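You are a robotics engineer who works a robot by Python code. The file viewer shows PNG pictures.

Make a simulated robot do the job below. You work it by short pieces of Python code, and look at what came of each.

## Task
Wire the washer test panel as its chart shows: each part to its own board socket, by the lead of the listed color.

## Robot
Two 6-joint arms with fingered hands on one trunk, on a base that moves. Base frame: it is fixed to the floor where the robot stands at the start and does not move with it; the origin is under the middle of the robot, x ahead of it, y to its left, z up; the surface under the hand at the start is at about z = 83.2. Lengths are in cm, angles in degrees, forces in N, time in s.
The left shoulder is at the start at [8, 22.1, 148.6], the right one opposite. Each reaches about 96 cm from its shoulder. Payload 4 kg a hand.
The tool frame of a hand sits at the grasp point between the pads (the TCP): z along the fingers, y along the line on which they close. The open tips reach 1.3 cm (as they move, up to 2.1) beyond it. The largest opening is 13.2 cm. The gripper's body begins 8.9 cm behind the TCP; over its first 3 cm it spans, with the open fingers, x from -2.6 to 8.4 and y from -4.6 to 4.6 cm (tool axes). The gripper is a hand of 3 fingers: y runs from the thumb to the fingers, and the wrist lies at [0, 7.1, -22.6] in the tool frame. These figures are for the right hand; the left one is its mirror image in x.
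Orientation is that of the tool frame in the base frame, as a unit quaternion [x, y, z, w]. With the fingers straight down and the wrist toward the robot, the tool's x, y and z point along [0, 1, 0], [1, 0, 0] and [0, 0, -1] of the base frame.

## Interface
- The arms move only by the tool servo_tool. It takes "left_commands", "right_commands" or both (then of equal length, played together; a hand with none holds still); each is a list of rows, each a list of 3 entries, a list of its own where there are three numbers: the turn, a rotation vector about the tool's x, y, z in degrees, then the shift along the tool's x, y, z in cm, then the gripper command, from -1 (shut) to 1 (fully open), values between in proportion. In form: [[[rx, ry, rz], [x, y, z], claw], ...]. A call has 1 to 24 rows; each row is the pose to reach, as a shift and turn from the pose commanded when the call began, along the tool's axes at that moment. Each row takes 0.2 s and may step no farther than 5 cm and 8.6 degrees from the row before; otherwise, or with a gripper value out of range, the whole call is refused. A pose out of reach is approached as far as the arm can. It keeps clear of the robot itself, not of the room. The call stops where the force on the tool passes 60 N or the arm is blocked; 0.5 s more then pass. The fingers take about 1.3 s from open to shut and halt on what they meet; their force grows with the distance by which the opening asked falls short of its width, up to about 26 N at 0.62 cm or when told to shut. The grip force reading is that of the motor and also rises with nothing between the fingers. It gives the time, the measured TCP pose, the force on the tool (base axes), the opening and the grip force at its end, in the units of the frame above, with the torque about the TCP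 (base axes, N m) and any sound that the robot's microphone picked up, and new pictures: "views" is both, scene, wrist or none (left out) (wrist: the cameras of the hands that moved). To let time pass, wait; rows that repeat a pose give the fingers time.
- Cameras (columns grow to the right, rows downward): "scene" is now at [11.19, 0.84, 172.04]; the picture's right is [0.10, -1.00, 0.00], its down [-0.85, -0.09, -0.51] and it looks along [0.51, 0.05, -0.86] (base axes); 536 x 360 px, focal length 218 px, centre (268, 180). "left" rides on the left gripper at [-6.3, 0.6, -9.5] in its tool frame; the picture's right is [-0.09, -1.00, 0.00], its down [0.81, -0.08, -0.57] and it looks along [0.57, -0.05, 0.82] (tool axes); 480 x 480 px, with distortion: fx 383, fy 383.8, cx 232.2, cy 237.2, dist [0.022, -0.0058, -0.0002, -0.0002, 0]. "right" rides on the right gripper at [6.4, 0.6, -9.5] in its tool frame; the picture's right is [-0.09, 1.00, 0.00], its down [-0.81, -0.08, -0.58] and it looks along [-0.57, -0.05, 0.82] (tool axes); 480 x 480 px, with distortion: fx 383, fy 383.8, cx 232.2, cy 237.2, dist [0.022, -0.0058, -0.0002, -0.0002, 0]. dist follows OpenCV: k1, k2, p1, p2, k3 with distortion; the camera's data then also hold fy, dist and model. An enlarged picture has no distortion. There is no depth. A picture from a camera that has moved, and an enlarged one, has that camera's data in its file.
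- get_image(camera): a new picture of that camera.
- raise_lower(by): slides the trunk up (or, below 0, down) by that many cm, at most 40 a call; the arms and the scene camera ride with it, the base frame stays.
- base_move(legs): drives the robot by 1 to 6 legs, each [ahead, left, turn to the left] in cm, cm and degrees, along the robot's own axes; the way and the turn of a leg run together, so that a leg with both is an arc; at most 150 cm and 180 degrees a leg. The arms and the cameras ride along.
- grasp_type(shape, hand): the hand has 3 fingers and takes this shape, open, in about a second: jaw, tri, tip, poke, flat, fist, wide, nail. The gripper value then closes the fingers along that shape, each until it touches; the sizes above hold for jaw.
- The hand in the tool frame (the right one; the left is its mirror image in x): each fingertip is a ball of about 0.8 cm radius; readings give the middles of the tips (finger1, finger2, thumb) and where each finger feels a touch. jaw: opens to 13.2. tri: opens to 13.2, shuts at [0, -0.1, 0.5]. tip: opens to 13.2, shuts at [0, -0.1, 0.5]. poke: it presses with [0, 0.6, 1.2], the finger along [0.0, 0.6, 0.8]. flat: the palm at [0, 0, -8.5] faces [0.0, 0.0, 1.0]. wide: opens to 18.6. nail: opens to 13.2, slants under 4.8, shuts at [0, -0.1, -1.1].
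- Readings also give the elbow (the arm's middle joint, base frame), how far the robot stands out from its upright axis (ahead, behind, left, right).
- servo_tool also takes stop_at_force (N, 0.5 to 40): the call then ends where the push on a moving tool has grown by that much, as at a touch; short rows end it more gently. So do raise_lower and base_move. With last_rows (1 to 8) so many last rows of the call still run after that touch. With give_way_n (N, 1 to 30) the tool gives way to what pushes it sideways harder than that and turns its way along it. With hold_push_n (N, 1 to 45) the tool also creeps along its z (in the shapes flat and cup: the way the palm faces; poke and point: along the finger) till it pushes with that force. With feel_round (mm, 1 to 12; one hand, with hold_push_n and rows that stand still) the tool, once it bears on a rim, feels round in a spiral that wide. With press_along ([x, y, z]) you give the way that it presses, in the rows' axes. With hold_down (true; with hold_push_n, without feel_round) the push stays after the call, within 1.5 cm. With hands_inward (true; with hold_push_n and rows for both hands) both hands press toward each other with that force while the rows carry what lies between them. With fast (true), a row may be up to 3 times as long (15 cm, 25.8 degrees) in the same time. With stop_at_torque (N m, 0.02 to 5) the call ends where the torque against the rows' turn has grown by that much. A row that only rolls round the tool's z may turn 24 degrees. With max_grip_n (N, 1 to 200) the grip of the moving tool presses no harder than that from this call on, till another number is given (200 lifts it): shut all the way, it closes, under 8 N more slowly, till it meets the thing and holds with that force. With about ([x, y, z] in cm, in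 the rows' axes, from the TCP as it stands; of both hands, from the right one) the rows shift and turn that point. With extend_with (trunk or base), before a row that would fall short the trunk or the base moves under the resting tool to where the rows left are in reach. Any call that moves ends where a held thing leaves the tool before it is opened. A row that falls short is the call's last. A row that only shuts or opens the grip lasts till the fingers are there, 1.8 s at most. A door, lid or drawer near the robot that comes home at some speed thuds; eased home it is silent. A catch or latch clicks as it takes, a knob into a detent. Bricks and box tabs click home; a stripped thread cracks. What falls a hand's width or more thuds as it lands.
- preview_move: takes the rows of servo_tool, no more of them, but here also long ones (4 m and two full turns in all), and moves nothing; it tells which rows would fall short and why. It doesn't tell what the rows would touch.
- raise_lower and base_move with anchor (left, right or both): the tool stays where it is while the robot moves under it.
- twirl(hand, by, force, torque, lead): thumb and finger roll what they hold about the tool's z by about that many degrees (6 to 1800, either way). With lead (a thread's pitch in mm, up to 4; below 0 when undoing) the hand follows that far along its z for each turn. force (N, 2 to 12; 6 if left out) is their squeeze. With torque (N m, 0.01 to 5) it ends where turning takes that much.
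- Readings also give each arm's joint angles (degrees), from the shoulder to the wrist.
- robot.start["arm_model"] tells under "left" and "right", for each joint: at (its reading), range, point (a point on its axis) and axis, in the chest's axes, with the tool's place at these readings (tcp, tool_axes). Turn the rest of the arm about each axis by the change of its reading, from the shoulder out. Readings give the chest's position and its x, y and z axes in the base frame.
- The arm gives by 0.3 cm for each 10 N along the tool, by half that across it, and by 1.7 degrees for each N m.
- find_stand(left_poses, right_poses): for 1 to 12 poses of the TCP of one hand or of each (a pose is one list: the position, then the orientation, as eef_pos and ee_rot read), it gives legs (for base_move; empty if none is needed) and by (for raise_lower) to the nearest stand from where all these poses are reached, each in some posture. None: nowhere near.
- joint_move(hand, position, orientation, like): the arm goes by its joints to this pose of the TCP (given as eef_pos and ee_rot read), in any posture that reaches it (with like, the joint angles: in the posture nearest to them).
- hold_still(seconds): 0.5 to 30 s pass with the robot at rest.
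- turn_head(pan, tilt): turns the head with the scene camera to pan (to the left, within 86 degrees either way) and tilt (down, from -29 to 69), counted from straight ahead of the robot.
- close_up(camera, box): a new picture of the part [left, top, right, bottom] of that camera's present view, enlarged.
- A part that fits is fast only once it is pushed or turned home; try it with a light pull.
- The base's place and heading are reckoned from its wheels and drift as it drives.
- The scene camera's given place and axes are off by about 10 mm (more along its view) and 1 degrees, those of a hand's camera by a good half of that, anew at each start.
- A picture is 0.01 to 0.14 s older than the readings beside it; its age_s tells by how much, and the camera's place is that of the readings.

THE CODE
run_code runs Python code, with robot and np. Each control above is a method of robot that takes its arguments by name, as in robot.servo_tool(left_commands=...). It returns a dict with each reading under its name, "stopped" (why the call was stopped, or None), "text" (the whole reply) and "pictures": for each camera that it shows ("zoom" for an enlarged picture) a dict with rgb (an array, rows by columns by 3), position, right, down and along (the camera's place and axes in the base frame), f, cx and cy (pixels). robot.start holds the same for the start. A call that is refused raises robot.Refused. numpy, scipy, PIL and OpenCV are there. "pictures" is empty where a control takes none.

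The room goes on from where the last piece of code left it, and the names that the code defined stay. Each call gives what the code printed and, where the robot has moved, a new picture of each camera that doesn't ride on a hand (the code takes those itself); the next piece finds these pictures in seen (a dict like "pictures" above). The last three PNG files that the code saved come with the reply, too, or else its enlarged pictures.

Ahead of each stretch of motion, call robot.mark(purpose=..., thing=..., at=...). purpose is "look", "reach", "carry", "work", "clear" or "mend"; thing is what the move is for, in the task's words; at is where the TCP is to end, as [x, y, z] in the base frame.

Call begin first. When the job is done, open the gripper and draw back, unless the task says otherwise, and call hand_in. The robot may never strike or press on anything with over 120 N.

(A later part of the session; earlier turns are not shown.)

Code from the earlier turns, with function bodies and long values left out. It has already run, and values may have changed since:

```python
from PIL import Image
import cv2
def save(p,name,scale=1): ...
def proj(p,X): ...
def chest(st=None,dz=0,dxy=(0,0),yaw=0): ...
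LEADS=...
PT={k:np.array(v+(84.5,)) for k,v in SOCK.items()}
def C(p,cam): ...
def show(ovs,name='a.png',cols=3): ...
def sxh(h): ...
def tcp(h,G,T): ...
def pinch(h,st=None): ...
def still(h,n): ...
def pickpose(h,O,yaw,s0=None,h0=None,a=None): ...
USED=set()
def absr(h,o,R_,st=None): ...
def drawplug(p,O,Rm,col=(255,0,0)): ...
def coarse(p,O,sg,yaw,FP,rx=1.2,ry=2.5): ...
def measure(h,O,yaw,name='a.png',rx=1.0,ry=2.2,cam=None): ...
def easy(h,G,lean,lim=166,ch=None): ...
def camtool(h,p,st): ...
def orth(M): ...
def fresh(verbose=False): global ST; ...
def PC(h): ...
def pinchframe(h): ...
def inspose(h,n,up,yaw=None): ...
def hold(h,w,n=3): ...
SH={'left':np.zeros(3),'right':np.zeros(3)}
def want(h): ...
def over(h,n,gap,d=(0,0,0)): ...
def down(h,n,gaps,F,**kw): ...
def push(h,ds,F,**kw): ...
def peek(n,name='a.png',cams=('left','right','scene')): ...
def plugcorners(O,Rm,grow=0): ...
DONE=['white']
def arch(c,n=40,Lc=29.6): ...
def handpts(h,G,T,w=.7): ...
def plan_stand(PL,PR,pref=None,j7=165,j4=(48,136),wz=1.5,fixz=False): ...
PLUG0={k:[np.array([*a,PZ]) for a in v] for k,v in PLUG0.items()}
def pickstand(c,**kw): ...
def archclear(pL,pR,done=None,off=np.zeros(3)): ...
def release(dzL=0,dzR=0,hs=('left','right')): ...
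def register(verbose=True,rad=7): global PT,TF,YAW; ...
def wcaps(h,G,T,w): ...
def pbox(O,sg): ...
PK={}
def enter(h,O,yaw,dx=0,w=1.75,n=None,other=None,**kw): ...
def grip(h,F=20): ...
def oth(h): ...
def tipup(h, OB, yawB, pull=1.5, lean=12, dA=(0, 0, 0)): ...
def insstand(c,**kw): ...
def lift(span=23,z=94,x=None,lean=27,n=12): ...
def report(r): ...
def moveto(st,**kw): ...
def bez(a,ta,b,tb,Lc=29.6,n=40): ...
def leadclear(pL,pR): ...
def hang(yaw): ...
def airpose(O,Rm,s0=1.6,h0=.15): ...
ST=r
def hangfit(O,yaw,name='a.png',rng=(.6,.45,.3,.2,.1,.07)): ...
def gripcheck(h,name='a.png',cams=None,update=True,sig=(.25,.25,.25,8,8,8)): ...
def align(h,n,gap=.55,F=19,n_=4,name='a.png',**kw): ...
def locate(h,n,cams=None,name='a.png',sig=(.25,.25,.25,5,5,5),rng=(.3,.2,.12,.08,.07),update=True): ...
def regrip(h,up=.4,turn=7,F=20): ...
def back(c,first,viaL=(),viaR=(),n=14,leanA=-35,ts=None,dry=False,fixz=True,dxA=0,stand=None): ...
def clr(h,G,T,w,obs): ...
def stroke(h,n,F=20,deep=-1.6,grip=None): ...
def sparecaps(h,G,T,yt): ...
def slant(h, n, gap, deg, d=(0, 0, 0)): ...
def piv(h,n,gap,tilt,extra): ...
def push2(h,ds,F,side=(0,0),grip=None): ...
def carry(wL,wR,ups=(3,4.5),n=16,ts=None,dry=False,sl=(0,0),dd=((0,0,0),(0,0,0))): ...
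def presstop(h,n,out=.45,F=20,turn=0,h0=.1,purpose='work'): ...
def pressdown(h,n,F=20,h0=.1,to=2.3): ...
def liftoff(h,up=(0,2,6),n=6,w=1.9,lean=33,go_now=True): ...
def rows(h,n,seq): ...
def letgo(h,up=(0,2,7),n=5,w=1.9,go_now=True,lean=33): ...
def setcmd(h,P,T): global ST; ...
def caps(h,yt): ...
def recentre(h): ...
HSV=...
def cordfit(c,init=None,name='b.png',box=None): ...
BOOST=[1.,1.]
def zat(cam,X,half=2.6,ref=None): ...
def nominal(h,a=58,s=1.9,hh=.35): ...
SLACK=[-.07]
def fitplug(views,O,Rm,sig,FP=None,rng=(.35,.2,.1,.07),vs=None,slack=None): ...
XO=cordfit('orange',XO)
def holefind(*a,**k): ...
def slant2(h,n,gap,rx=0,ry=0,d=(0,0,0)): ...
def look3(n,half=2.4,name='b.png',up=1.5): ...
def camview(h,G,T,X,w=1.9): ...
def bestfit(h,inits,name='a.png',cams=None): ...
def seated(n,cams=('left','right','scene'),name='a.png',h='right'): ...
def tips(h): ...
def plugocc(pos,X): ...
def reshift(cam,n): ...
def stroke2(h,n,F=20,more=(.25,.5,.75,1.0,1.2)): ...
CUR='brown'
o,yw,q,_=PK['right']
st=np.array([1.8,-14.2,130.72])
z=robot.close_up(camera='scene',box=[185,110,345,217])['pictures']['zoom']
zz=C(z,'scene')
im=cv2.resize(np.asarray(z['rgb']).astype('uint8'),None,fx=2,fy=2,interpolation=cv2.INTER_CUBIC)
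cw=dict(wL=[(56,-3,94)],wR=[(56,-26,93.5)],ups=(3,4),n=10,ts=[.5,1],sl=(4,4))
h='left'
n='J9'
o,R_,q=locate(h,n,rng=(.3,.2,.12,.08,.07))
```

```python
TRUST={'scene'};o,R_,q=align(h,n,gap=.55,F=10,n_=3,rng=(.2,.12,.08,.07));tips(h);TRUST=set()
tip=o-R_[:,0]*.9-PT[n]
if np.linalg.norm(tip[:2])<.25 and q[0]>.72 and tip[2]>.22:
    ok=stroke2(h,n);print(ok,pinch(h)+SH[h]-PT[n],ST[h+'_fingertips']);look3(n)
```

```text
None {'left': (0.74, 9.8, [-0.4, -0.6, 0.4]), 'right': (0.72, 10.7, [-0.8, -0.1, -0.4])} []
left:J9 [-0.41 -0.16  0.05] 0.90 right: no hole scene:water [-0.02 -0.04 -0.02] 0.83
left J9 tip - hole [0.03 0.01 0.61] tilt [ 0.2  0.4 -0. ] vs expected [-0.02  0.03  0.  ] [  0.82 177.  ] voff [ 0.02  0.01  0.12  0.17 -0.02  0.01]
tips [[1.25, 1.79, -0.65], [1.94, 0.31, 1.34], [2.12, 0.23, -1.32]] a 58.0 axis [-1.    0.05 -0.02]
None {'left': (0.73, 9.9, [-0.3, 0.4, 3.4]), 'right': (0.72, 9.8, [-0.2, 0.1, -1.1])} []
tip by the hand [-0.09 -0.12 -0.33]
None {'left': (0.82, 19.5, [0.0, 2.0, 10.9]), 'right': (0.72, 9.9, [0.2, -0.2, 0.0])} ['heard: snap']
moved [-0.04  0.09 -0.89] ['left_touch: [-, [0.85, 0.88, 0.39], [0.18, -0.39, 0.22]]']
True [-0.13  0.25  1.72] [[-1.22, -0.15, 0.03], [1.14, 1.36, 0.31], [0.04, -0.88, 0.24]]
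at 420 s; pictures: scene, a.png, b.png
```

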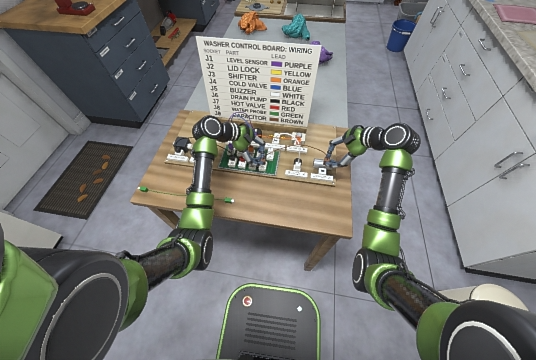

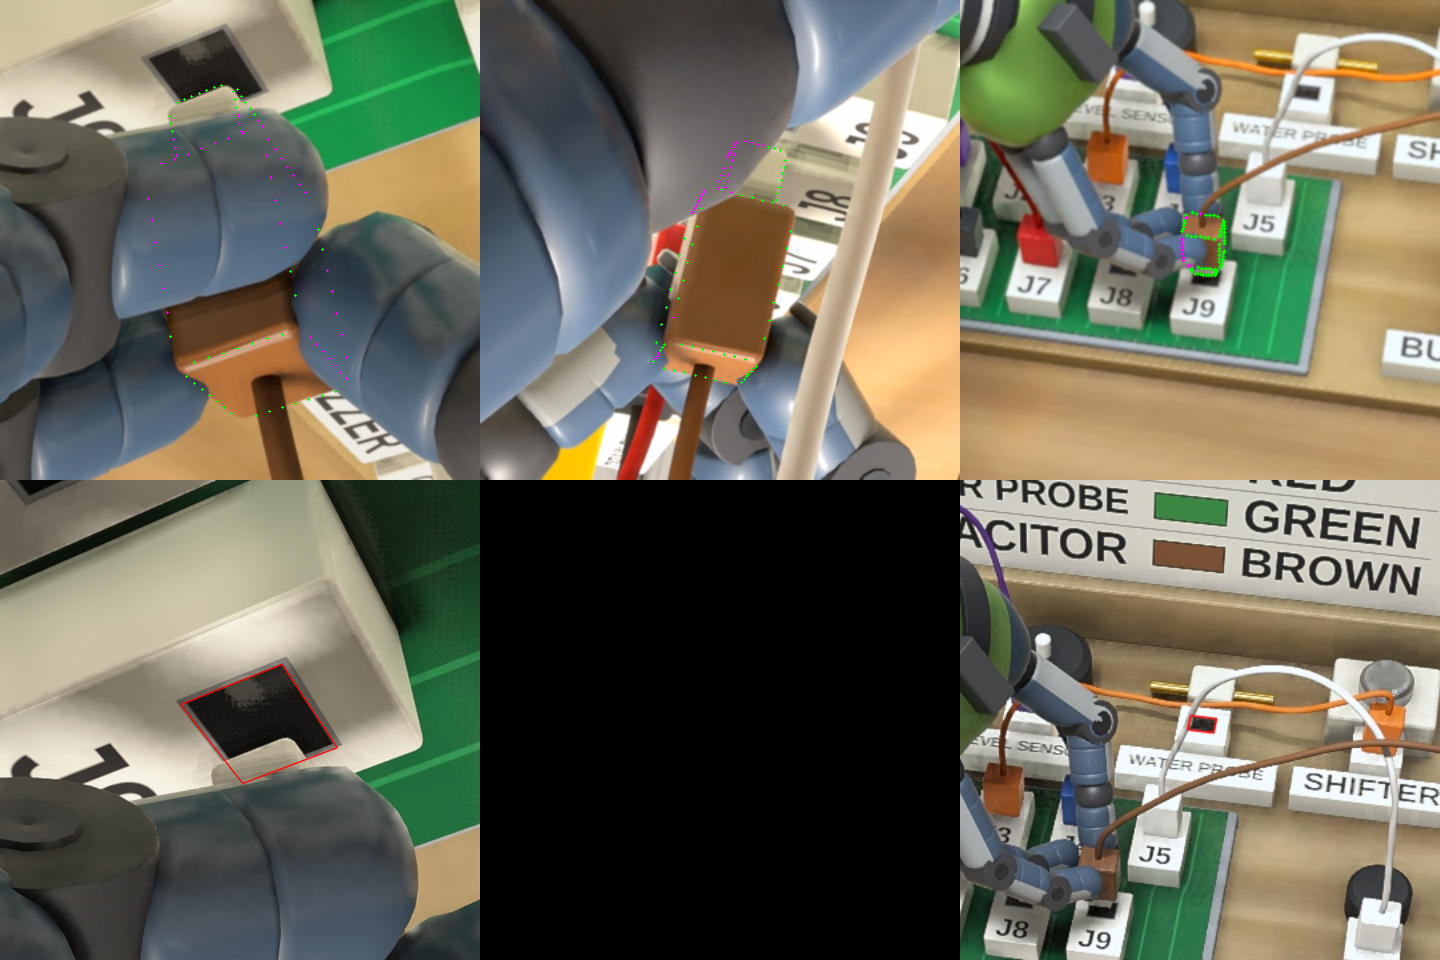

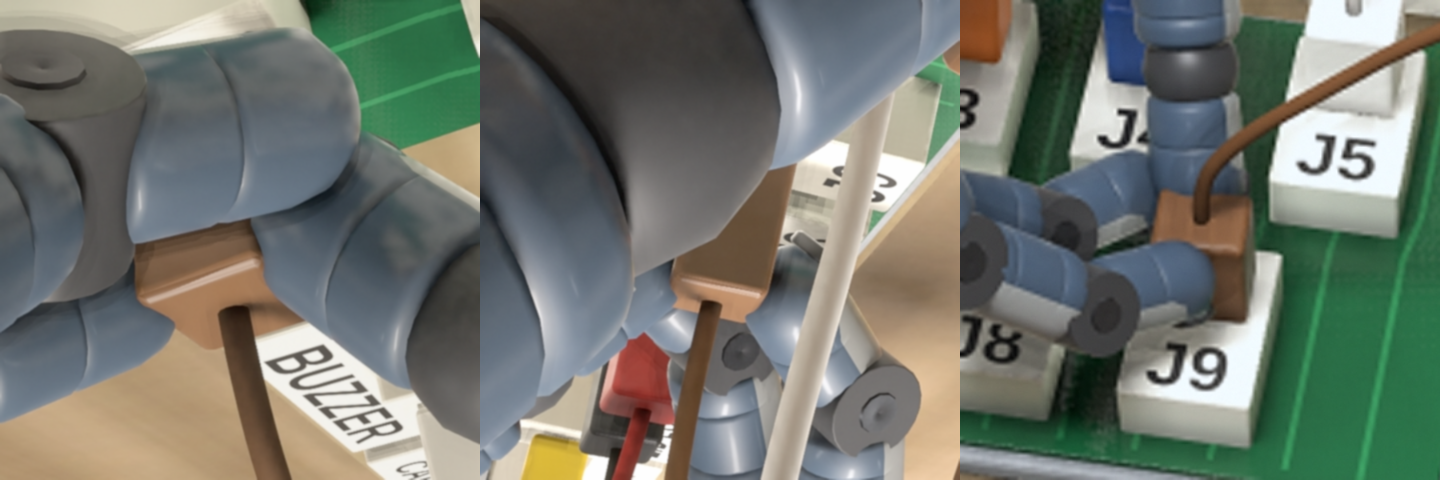

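```python
import inspect
print(pinch('left'),pinch('right'),PT)
```

```text
[61.34 -3.2  87.32] [ 60.97 -26.37  91.54] {'J1': array([66.9 , 10.1 , 85.64]), 'J2': array([66.77,  6.13, 85.64]), 'J3': array([66.64,  2.17, 85.64]), 'J4': array([66.5 , -1.82, 85.64]), 'J5': array([66.34, -5.79, 85.64]), 'J6': array([61.5 ,  8.3 , 85.64]), 'J7': array([61.34,  4.31, 85.64]), 'J8': array([61.21,  0.34, 85.64]), 'J9': array([61.06, -3.61, 85.64]), 'hot': array([74.2 , 19.86, 85.64]), 'cold': array([73.81, 10.86, 85.64]), 'level': array([73.5 ,  1.93, 85.64]), 'water': array([73.13, -7.  , 85.64]), 'shifter': array([ 72.81, -15.91,  85.64]), 'lid': array([62.22, 21.19, 85.64]), 'drain': array([62.56, 30.64, 85.64]), 'buzz': array([ 60.91, -16.5 ,  85.64]), 'cap': array([ 60.59, -25.9 ,  85.64])}
at 420 s; pictures: none, as the robot has not moved
```

```python
from PIL import Image
ims=[robot.get_image(camera=c)['pictures'][c]['rgb'] for c in('left','right')]
Image.fromarray(np.hstack(ims)).save('a.png')
z=robot.close_up(camera='scene',box=[170,110,400,280])['pictures']['zoom']['rgb'];Image.fromarray(z).save('b.png')
```

```text
at 420 s; pictures: a.png, b.png
```

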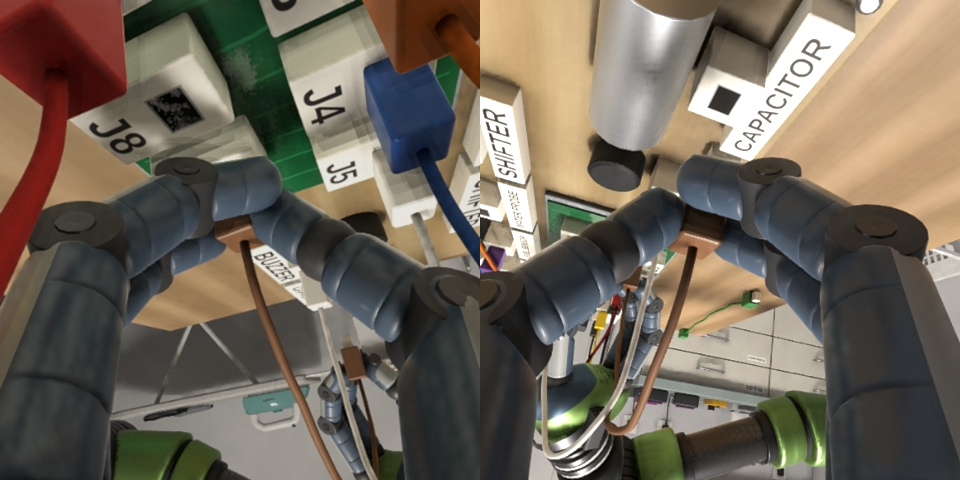

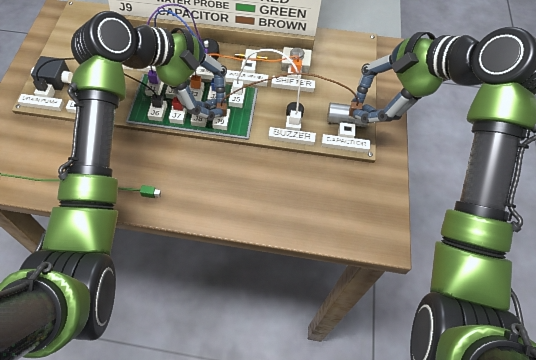

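```python
g=pinch('left')
for up,lean in(((-3,1,6.5),25),((-4,0,6),30),((-4,0,6),38),((-5,-1,5),35),((-3,-1,6.5),40)):
    e=g+np.array(up);T,y=easy('left',e,lean);print(up,lean,y,camview('left',e,T,PT['cap']))
    p=letgo('left',up=up,n=6,lean=lean,go_now=False)
    archclear(p,still('right',len(p)))
```

```text
(-3, 1, 6.5) 25 -8 (array([377., 255.]), np.float64(-0.7), np.float64(36.0))
arches [('left', (np.float64(-1.3), 'yellow', 5)), ('right', (np.float64(9.0), 'white', 9))]
(-4, 0, 6) 30 -8 (array([381., 230.]), np.float64(1.3), np.float64(34.9))
arches [('left', (np.float64(-1.2), 'yellow', 4)), ('right', (np.float64(9.0), 'white', 9))]
(-4, 0, 6) 38 -8 (array([371., 193.]), np.float64(3.4), np.float64(35.0))
arches [('left', (np.float64(-1.1), 'red', 5)), ('right', (np.float64(9.0), 'white', 9))]
(-5, -1, 5) 35 -8 (array([389., 210.]), np.float64(2.9), np.float64(33.7))
arches [('left', (np.float64(-1.1), 'yellow', 4)), ('right', (np.float64(9.0), 'white', 9))]
(-3, -1, 6.5) 40 -8 (array([353., 179.]), np.float64(3.5), np.float64(34.3))
arches [('left', (np.float64(-1.2), 'yellow', 5)), ('right', (np.float64(9.0), 'white', 9))]
at 420 s; pictures: none, as the robot has not moved
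```

```python
letgo('left',up=(-4,1.2,6.2),n=6,lean=33)
h='right';n='cap'
bestfit(h,[(57,1.9,.35),(60,2.0,.45)],name='b.png')
locate(h,n,rng=(.3,.2,.12,.08,.07)); tips(h)
ims=[robot.get_image(camera=c)['pictures'][c]['rgb'] for c in('left','right')]
Image.fromarray(np.hstack(ims)).save('c.png')
```

```text
n=10 hands 21.0 chart 15.5 span 24.6-26.0 | left step [1.5 1.2] J4 94..104 J6>-90 J7<166 
None {'left': (1.88, 0.1, [-0.2, 0.4, -0.1]), 'right': (0.72, 10.4, [-0.7, 0.2, -0.5])} []
right [34, 34] (0.9714285714285714, 35) tips [[1.01, 1.99, 0.53], [1.75, 0.36, -1.29], [1.78, 0.32, 1.35]] a 59.2 tilt [ 0.4  0.4 -0.7]
right:cap [-0.24 -0.09  0.14] 0.95 left: no hole scene:cap [0.07 0.01 0.03] 0.88
right cap tip - hole [ 0.4  -0.15  3.34] tilt [ 0.4 -3.7 -3.1] vs expected [ 0.11  0.03 -0.03] [  0.68 111.  ] voff [-0.02  0.01  0.    0.02]
tips [[1.01, 2.01, 0.57], [1.88, 0.45, -1.25], [1.72, 0.29, 1.38]] a 58.5 axis [-1.    0.04 -0.01]
at 422 s; pictures: scene, b.png, a.png, c.png
```

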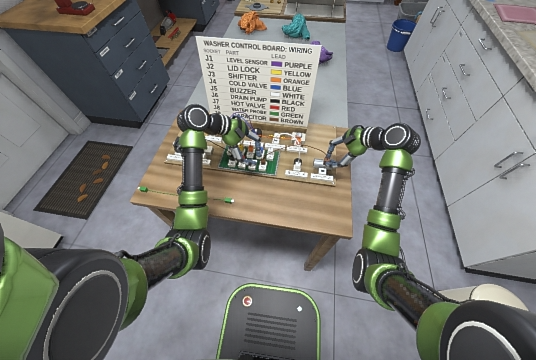

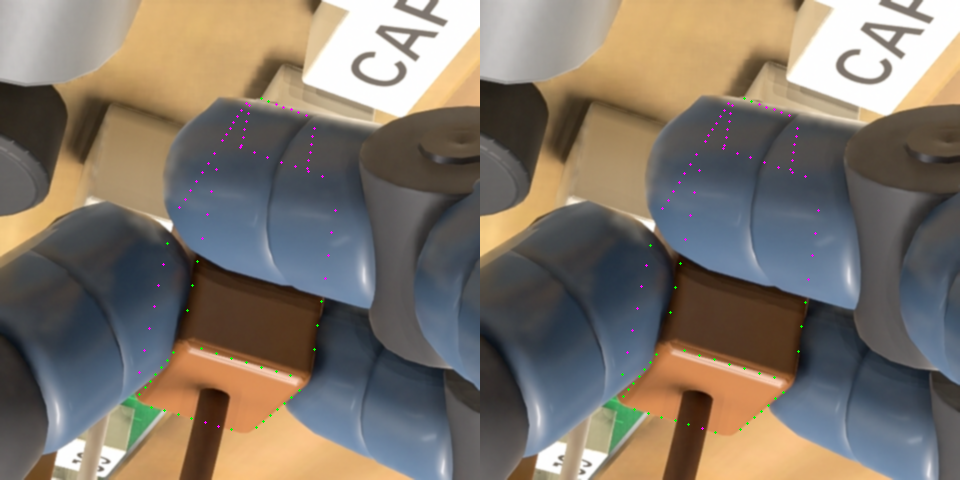

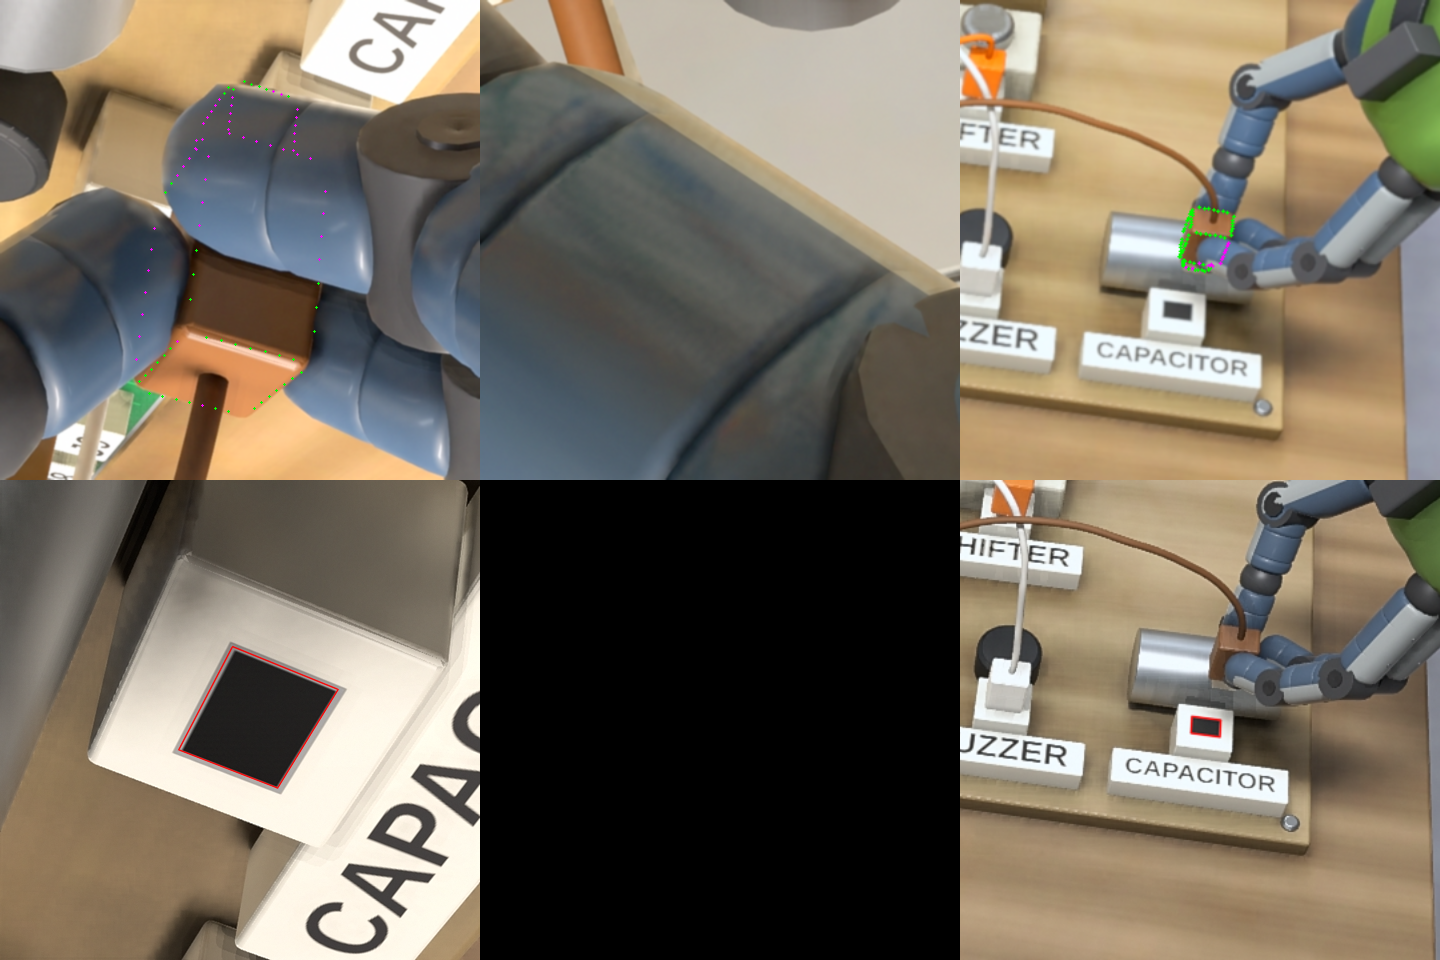

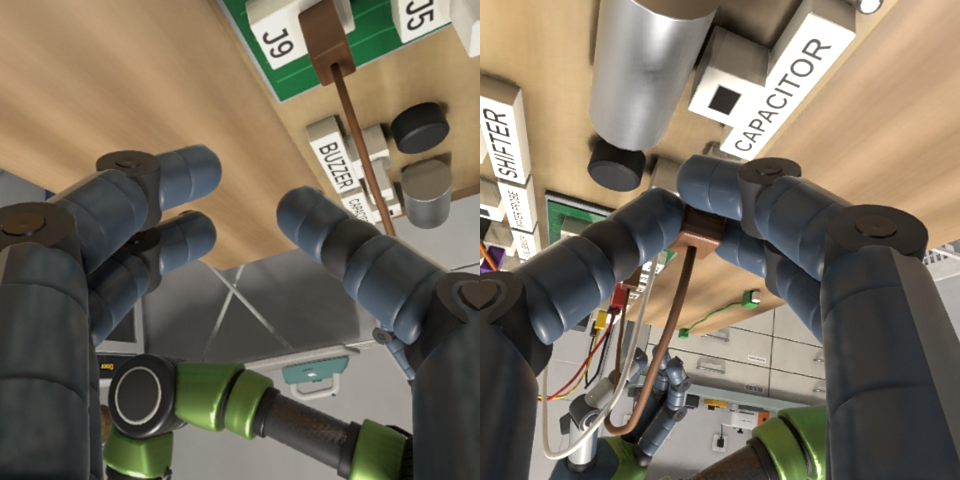

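```python
align(h,n,gap=.55,F=10); tips(h)
```

```text
None {'left': (1.88, 0.0, [0.1, -0.2, 0.4]), 'right': (0.72, 9.8, [-0.2, 0.2, -1.0])} []
right:cap [-0.06 -0.08  0.09] 0.91 left: no hole scene: no hole
right cap tip - hole [-0.05 -0.04  0.61] tilt [-0.2  1.3  0.7] vs expected [ 0.04 -0.1   0.06] [  0.77 143.  ] voff [-0.    0.   -0.11 -0.07 -0.04  0.12]
tips [[0.95, 1.92, 0.5], [1.79, 0.34, -1.32], [1.68, 0.21, 1.31]] a 58.6 axis [-1.   -0.02  0.07]
at 424 s; pictures: scene, a.png
```

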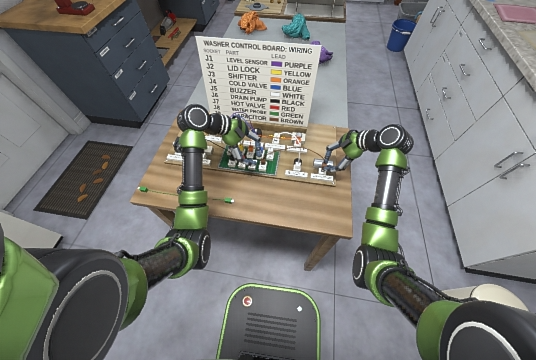

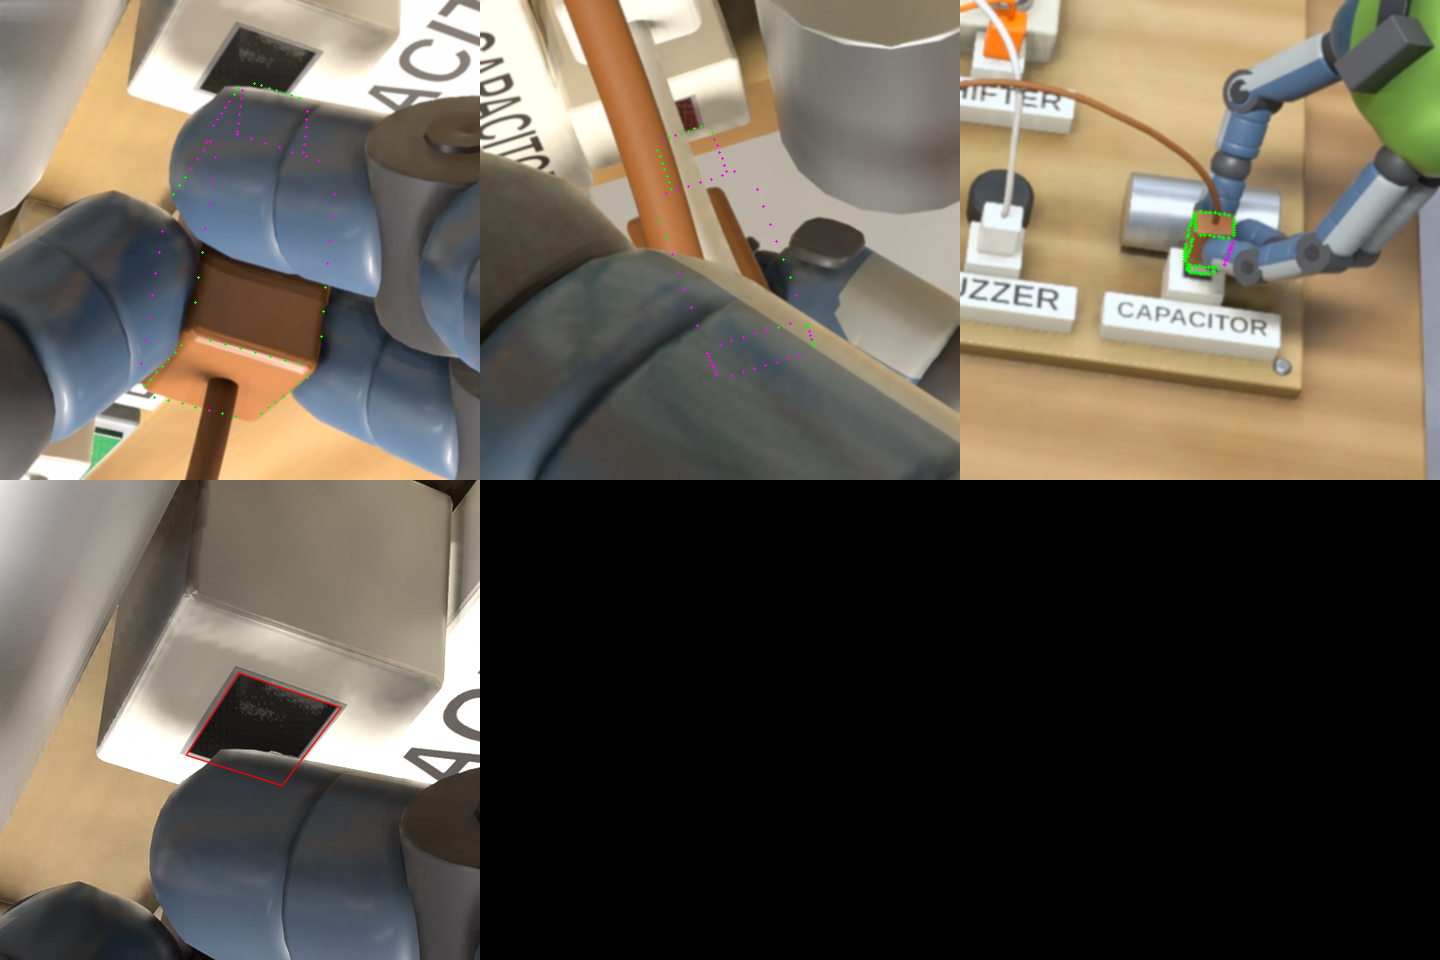

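```python
ok=stroke2(h,n);print(ok)
look3(n)
```

```text
None {'left': (1.88, 0.0, [0.1, -0.5, -0.2]), 'right': (0.75, 10.2, [1.8, -2.3, 6.0])} []
tip by the hand [ 0.22 -0.09 -0.42]
None {'left': (1.88, 0.0, [-0.3, -0.4, 0.8]), 'right': (0.84, 20.4, [1.9, 0.0, 13.6])} ['heard: snap']
moved [ 0.02 -0.01 -0.75] ['right_touch: [-, [-0.93, 0.77, 0.32], [-0.26, -0.44, 0.28]]']
True
at 427 s; pictures: scene, b.png
```

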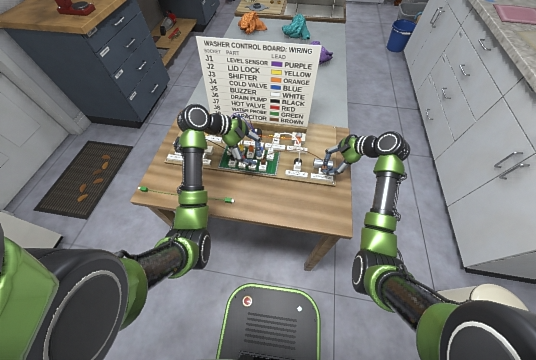

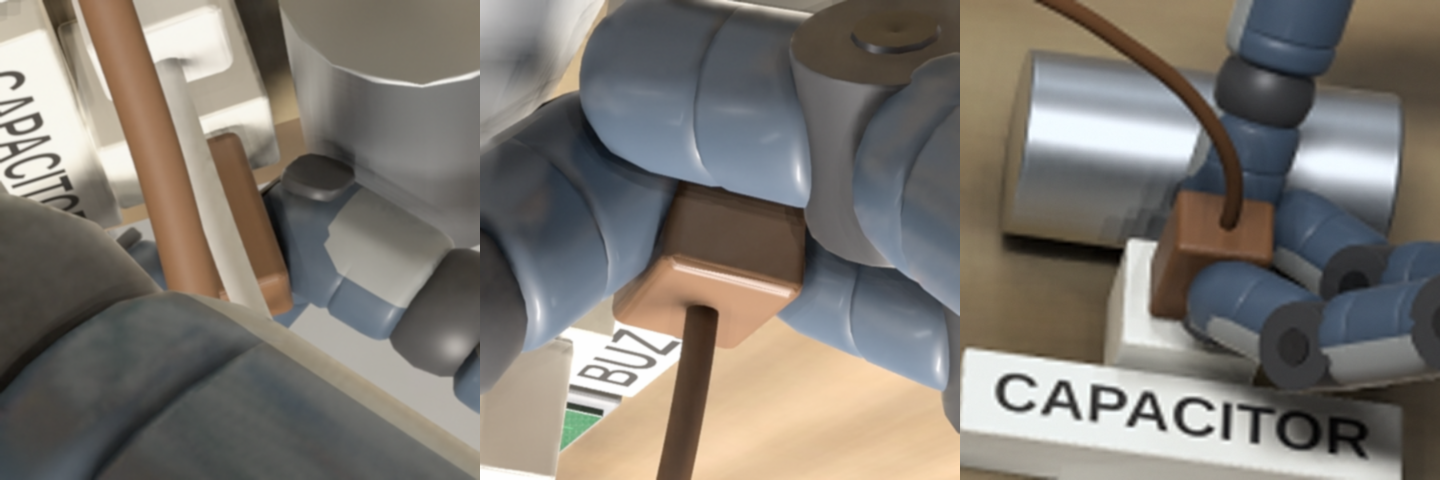

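```python
letgo('right',up=(-2.5,3,6),n=5,lean=30)
DONE.append('brown');print(DONE,USED)
BOOST[:]=[1,1]
z=robot.close_up(camera='scene',box=[200,110,340,200])['pictures']['zoom'];save(z,'a.png',2)
ims=[robot.get_image(camera=c)['pictures'][c]['rgb'] for c in('left','right')]
Image.fromarray(np.hstack(ims)).save('c.png')
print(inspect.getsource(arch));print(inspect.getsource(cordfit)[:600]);print(PLUG0['green'],[TF(x) for x in PLUG0['green']],XO)
```

```text
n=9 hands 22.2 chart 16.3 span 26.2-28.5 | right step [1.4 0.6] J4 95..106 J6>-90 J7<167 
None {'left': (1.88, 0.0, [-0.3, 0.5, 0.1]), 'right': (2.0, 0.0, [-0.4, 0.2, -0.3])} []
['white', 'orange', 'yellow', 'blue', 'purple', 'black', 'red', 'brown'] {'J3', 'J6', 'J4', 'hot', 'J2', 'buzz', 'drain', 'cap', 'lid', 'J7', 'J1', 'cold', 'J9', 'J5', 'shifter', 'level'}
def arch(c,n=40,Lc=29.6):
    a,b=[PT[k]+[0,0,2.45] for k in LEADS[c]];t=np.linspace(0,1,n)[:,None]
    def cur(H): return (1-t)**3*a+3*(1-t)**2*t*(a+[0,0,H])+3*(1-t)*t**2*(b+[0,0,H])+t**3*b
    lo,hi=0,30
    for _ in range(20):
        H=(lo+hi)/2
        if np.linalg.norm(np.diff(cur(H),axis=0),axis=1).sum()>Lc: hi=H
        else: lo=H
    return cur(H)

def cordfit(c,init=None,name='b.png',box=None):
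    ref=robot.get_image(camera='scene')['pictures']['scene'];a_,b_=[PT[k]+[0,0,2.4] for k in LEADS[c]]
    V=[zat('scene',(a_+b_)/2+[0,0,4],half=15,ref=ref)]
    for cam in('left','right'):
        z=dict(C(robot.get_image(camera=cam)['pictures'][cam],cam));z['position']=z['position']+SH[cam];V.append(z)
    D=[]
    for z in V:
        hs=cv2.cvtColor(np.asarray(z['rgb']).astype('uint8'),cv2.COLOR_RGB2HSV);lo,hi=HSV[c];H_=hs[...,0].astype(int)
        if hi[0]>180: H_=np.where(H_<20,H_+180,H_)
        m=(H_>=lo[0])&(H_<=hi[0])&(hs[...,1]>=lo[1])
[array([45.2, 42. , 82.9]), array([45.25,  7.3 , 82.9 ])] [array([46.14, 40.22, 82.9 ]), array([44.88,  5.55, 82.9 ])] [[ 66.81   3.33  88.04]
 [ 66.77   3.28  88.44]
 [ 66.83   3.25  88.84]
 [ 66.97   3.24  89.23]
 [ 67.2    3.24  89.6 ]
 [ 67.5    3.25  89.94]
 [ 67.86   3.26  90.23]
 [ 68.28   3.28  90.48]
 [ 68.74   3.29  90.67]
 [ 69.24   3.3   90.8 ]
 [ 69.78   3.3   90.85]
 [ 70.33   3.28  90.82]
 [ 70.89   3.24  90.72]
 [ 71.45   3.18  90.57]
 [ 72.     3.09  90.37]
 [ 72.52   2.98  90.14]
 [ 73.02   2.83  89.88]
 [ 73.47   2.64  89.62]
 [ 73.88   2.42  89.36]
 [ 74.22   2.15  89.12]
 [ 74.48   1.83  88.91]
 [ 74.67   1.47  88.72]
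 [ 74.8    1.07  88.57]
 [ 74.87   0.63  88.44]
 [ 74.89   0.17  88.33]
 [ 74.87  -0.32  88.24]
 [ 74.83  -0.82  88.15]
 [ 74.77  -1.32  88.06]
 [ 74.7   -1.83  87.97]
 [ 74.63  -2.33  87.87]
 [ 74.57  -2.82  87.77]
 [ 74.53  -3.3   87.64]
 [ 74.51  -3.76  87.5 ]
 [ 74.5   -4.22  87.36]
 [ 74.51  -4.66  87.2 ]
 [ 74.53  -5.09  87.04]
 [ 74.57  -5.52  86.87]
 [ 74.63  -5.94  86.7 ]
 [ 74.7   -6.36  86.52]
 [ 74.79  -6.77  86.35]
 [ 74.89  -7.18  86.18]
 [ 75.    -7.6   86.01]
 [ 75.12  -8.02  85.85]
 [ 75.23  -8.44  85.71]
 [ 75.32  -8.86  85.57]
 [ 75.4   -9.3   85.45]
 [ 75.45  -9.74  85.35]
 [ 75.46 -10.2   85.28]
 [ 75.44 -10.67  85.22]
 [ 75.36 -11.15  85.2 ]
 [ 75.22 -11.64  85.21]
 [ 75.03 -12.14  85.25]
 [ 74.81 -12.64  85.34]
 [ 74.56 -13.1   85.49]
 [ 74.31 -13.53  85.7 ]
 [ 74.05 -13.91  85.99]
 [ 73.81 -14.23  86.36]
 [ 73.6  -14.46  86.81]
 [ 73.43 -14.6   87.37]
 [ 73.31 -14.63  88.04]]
at 429 s; pictures: scene, a.png, c.png
```

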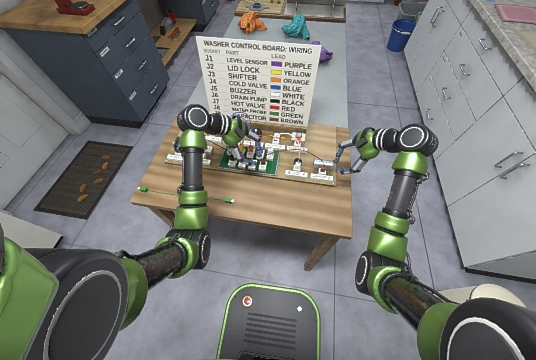

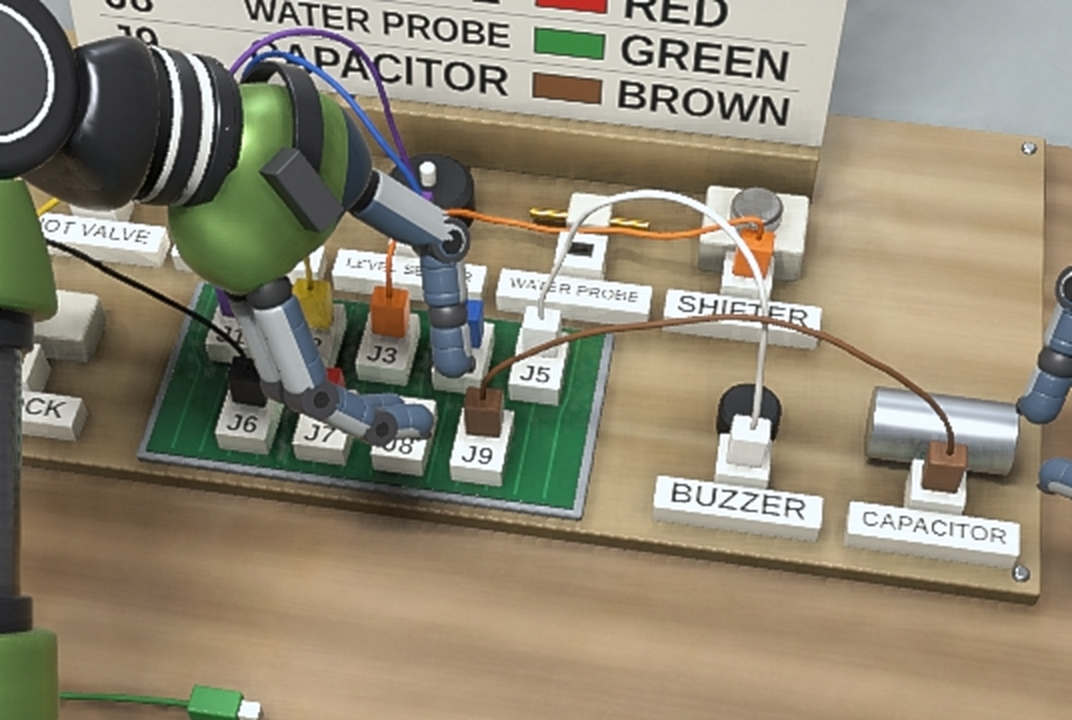

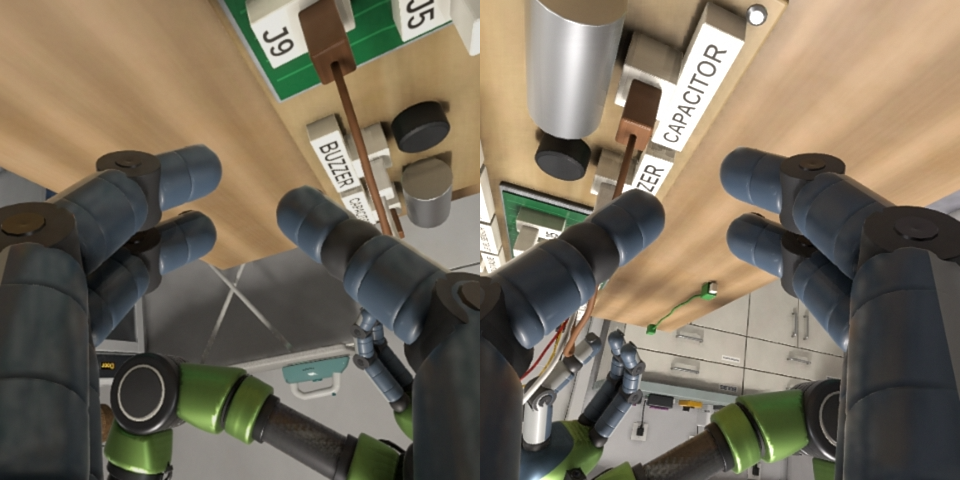

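```python
CUR='green';print(LEADS['green'],HSV['green'])
BOOST[:]=[1,1]
st=pickstand('green',fixz=True)
st=np.array([1.2,23,chest()[1][2]])
for first in('left','right'):
    try: back('green',first,n=10,leanA=-28,stand=st,dry=True)
    except Exception as e: print(e)
ref=robot.get_image(camera='scene')['pictures']['scene']
V=[zat('scene',TF(p),half=5,ref=ref) for p in PLUG0['green']];show([np.asarray(v['rgb']).astype('uint8') for v in V],'a.png')
```

```text
('J8', 'water') ((50, 110, 50), (78, 255, 255))
stand [ -0.17  24.77 130.82] J7 [165. 165.] J4 [101. 101.]
arches [('left', (np.float64(2.9), 'yellow', 0)), ('right', (np.float64(3.8), 'brown', 0))]
arches [('left', (9, None, None)), ('right', (9, None, None))]
arches [('left', (9, None, None)), ('right', (9, None, None))]
arches [('left', (9, None, None)), ('right', (9, None, None))]
arches [('left', (9, None, None)), ('right', (9, None, None))]
n=10 hands 13.7 chart 21.2 span 28.6-29.4 | left step [1.1 6.1] J4 108..124 J6>-105 J7<166 | right step [1.4 2.5] J4 109..135 J6>-104 J7<167 
arches [('left', (np.float64(2.6), 'yellow', 0)), ('right', (np.float64(3.5), 'brown', 0))]
arches [('left', (9, None, None)), ('right', (9, None, None))]
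arches [('left', (9, None, None)), ('right', (9, None, None))]
arches [('left', (9, None, None)), ('right', (9, None, None))]
arches [('left', (9, None, None)), ('right', (9, None, None))]
n=10 hands 14.0 chart 21.2 span 28.6-29.3 | left step [1.2 2.8] J4 107..134 J6>-103 J7<167 | right step [1.3 5.8] J4 110..126 J6>-105 J7<167 
at 429 s; pictures: a.png
```

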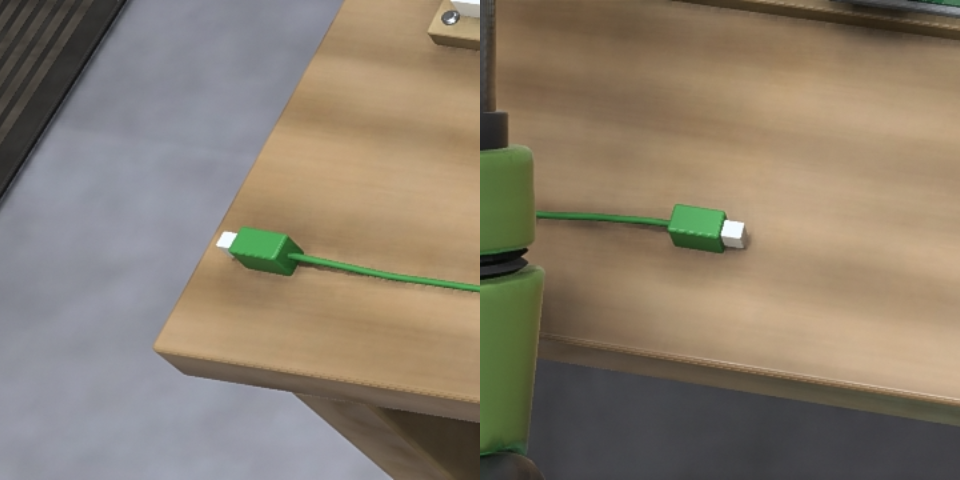

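```python
st=np.array([0.5,23.5,chest()[1][2]])
robot.mark(purpose='reach',thing='green lead, left plug',at=tcp('left',*pickpose('left',TF(PLUG0['green'][0]),0)[:2]).tolist())
back('green','left',n=10,leanA=-28,stand=st)
moveto(st)
try: register(rad=10)
except Exception as e: print('register',e)
SLACK[0]=-.07
oA,yA,q=measure('left',TF(PLUG0['green'][0]),0,rx=1,ry=1.2)
ims=[robot.get_image(camera=c)['pictures'][c]['rgb'] for c in('left','right')]
Image.fromarray(np.hstack(ims)).save('c.png')
```

```text
arches [('left', (np.float64(2.9), 'yellow', 0)), ('right', (np.float64(3.8), 'brown', 0))]
arches [('left', (9, None, None)), ('right', (9, None, None))]
arches [('left', (9, None, None)), ('right', (9, None, None))]
arches [('left', (9, None, None)), ('right', (9, None, None))]
arches [('left', (9, None, None)), ('right', (9, None, None))]
n=10 hands 13.7 chart 21.2 span 28.6-29.4 | left step [1.  6.1] J4 108..123 J6>-104 J7<167 | right step [1.3 2.5] J4 109..135 J6>-104 J7<167 
None {'left': (1.88, 0.0, [0.1, -0.5, -0.8]), 'right': (2.0, 0.0, [0.1, 0.3, 0.7])} []
base [0.55, 23.98, -0.5] None
register [-0.7  -2.85 -2.17] ['water'] res 0.0 0.0
left plug [46.03 39.76 82.9 ] yaw -4.5 [ 1. 97.]
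at 435 s; pictures: scene, a.png, c.png
```

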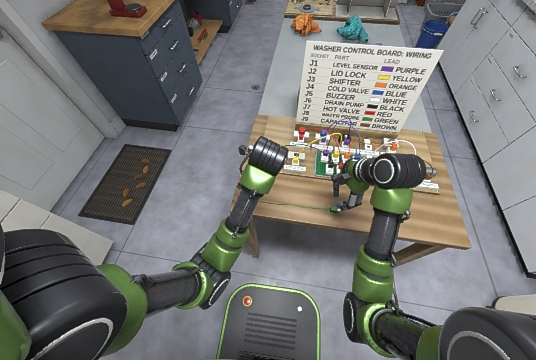

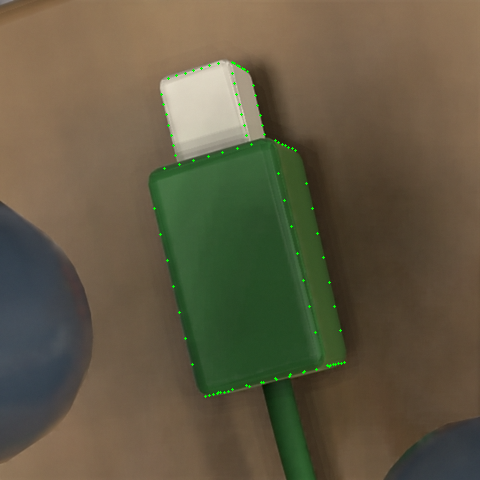

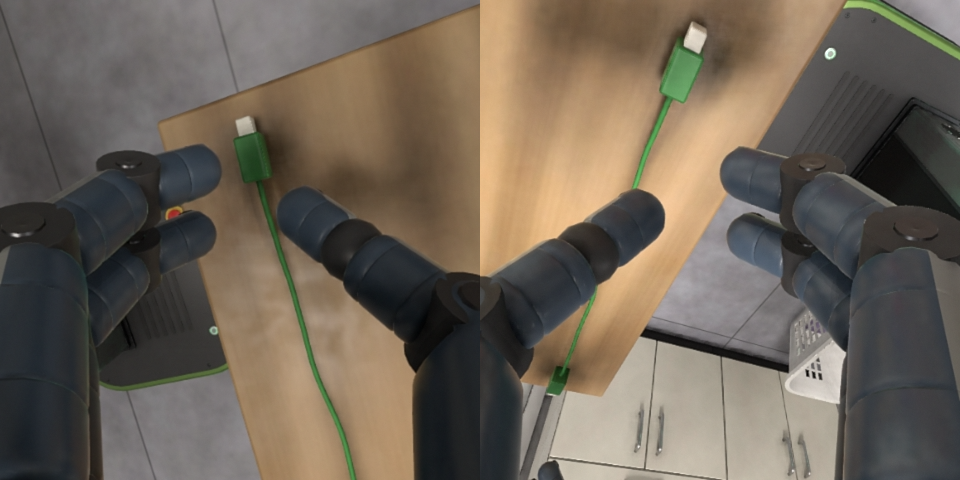

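```python
oB,yB,q=measure('right',TF(PLUG0['green'][1]),0,rx=1,ry=1.2,name='b.png')
enter('left',oA,yA,dx=.08,w=1.75,n=9)
```

```text
right plug [45.23  5.38 82.9 ] yaw -2.3 [  0.9 102. ]
n=9 hands 4.6 chart 30.1 span 29.3-32.2 | left step [1.6 7.3] J4 101..118 J6>-102 J7<164 
entered left None F [-0.4, -0.9, 3.1] ['left_touch: [-, -, [0.49, -1.88, 1.36]]']
left plug [46.02 40.03 82.9 ] yaw -4.4 [ 0.94 78.  ]
pinch - wanted [ 0.02 -0.29  0.17]
at 437 s; pictures: scene, b.png, a.png
```

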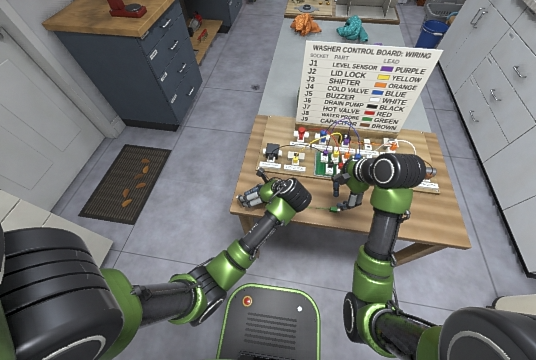

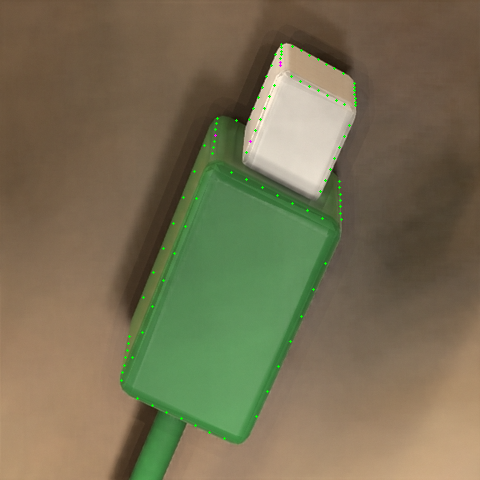

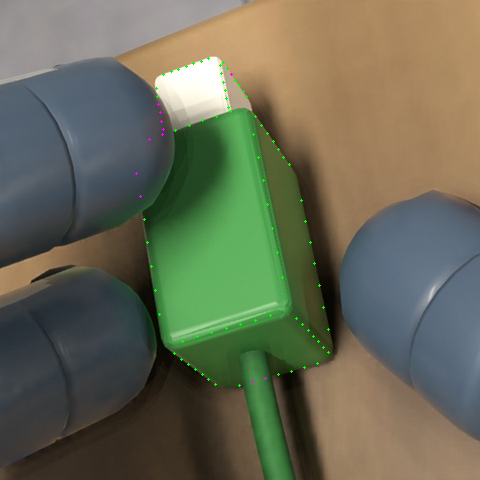

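```python
grip('left',10)
oB,yB,_=tipup('left',oB,yB,pull=1.5,dA=(0,0,.3))
ims=[robot.get_image(camera=c)['pictures'][c]['rgb'] for c in('left','right')]
Image.fromarray(np.hstack(ims)).save('c.png')
```

```text
grip left w 1.16 gf 7.4 [[-1.2, 0.78, 0.33], [1.23, 1.38, 0.47], [0.0, -1.05, 0.15]] ['left_touch: [[-0.74, 0.52, 1.17], [0.92, 0.89, 0.35], [0.29, -0.46, 0.32]]']
n=11 hands 6.8 chart 30.5 span 28.2-31.9 | left step [0.9 7.9] J4 106..126 J6>-94 J7<165 | right step [0.8 6.9] J4 115..134 J6>-102 J7<165 
tipup None w 0.88 gf 10.0 ['left_touch: [[-0.75, 0.41, 1.18], [0.92, 0.75, 0.47], [0.34, -0.49, 0.18]]']
right plug [45.34  6.89 82.9 ] yaw -1.5 [ 0.95 91.  ]
at 442 s; pictures: scene, a.png, c.png
```

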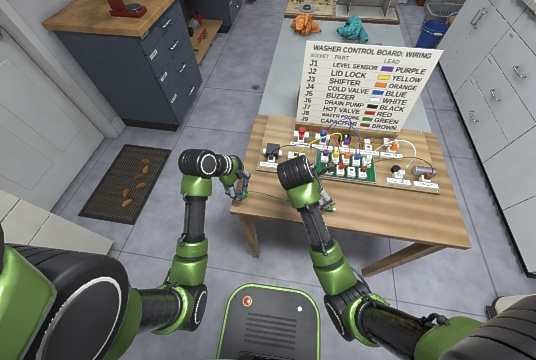

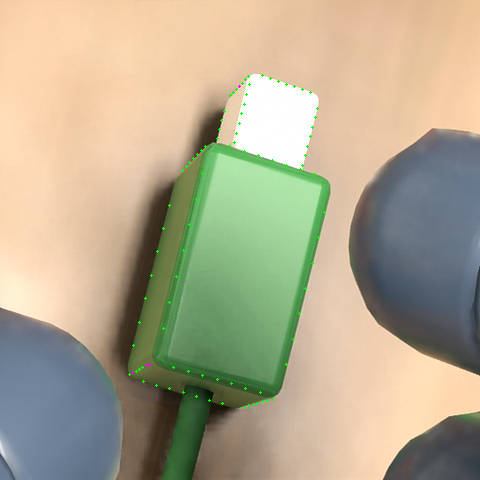

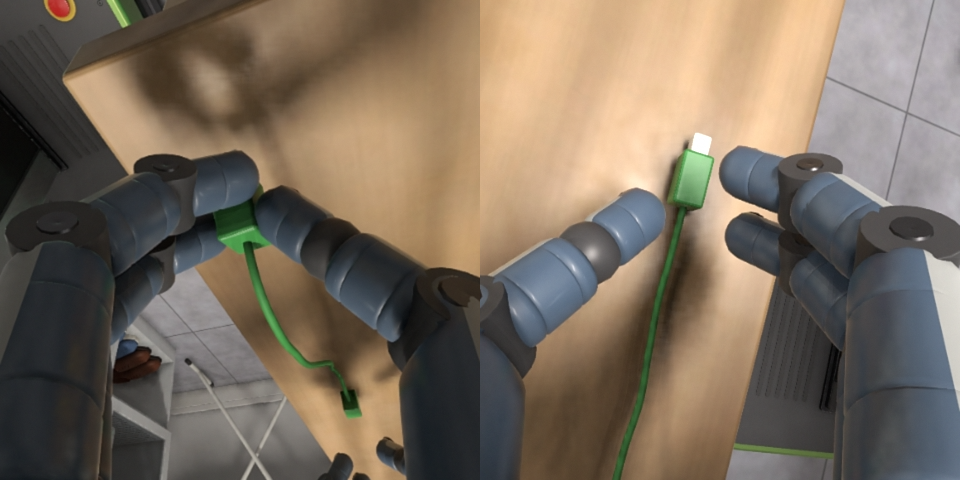

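```python
enter('right',oB,yB,dx=.08,w=1.75)
```

```text
entered right None F [0.3, 0.7, 2.2] ['right_touch: [-, -, [-0.46, -1.82, 1.52]]']
right plug [45.26  6.89 82.9 ] yaw -2.0 [ 0.9 78. ]
pinch - wanted [-0.05 -0.02  0.05]
at 443 s; pictures: scene, a.png
```

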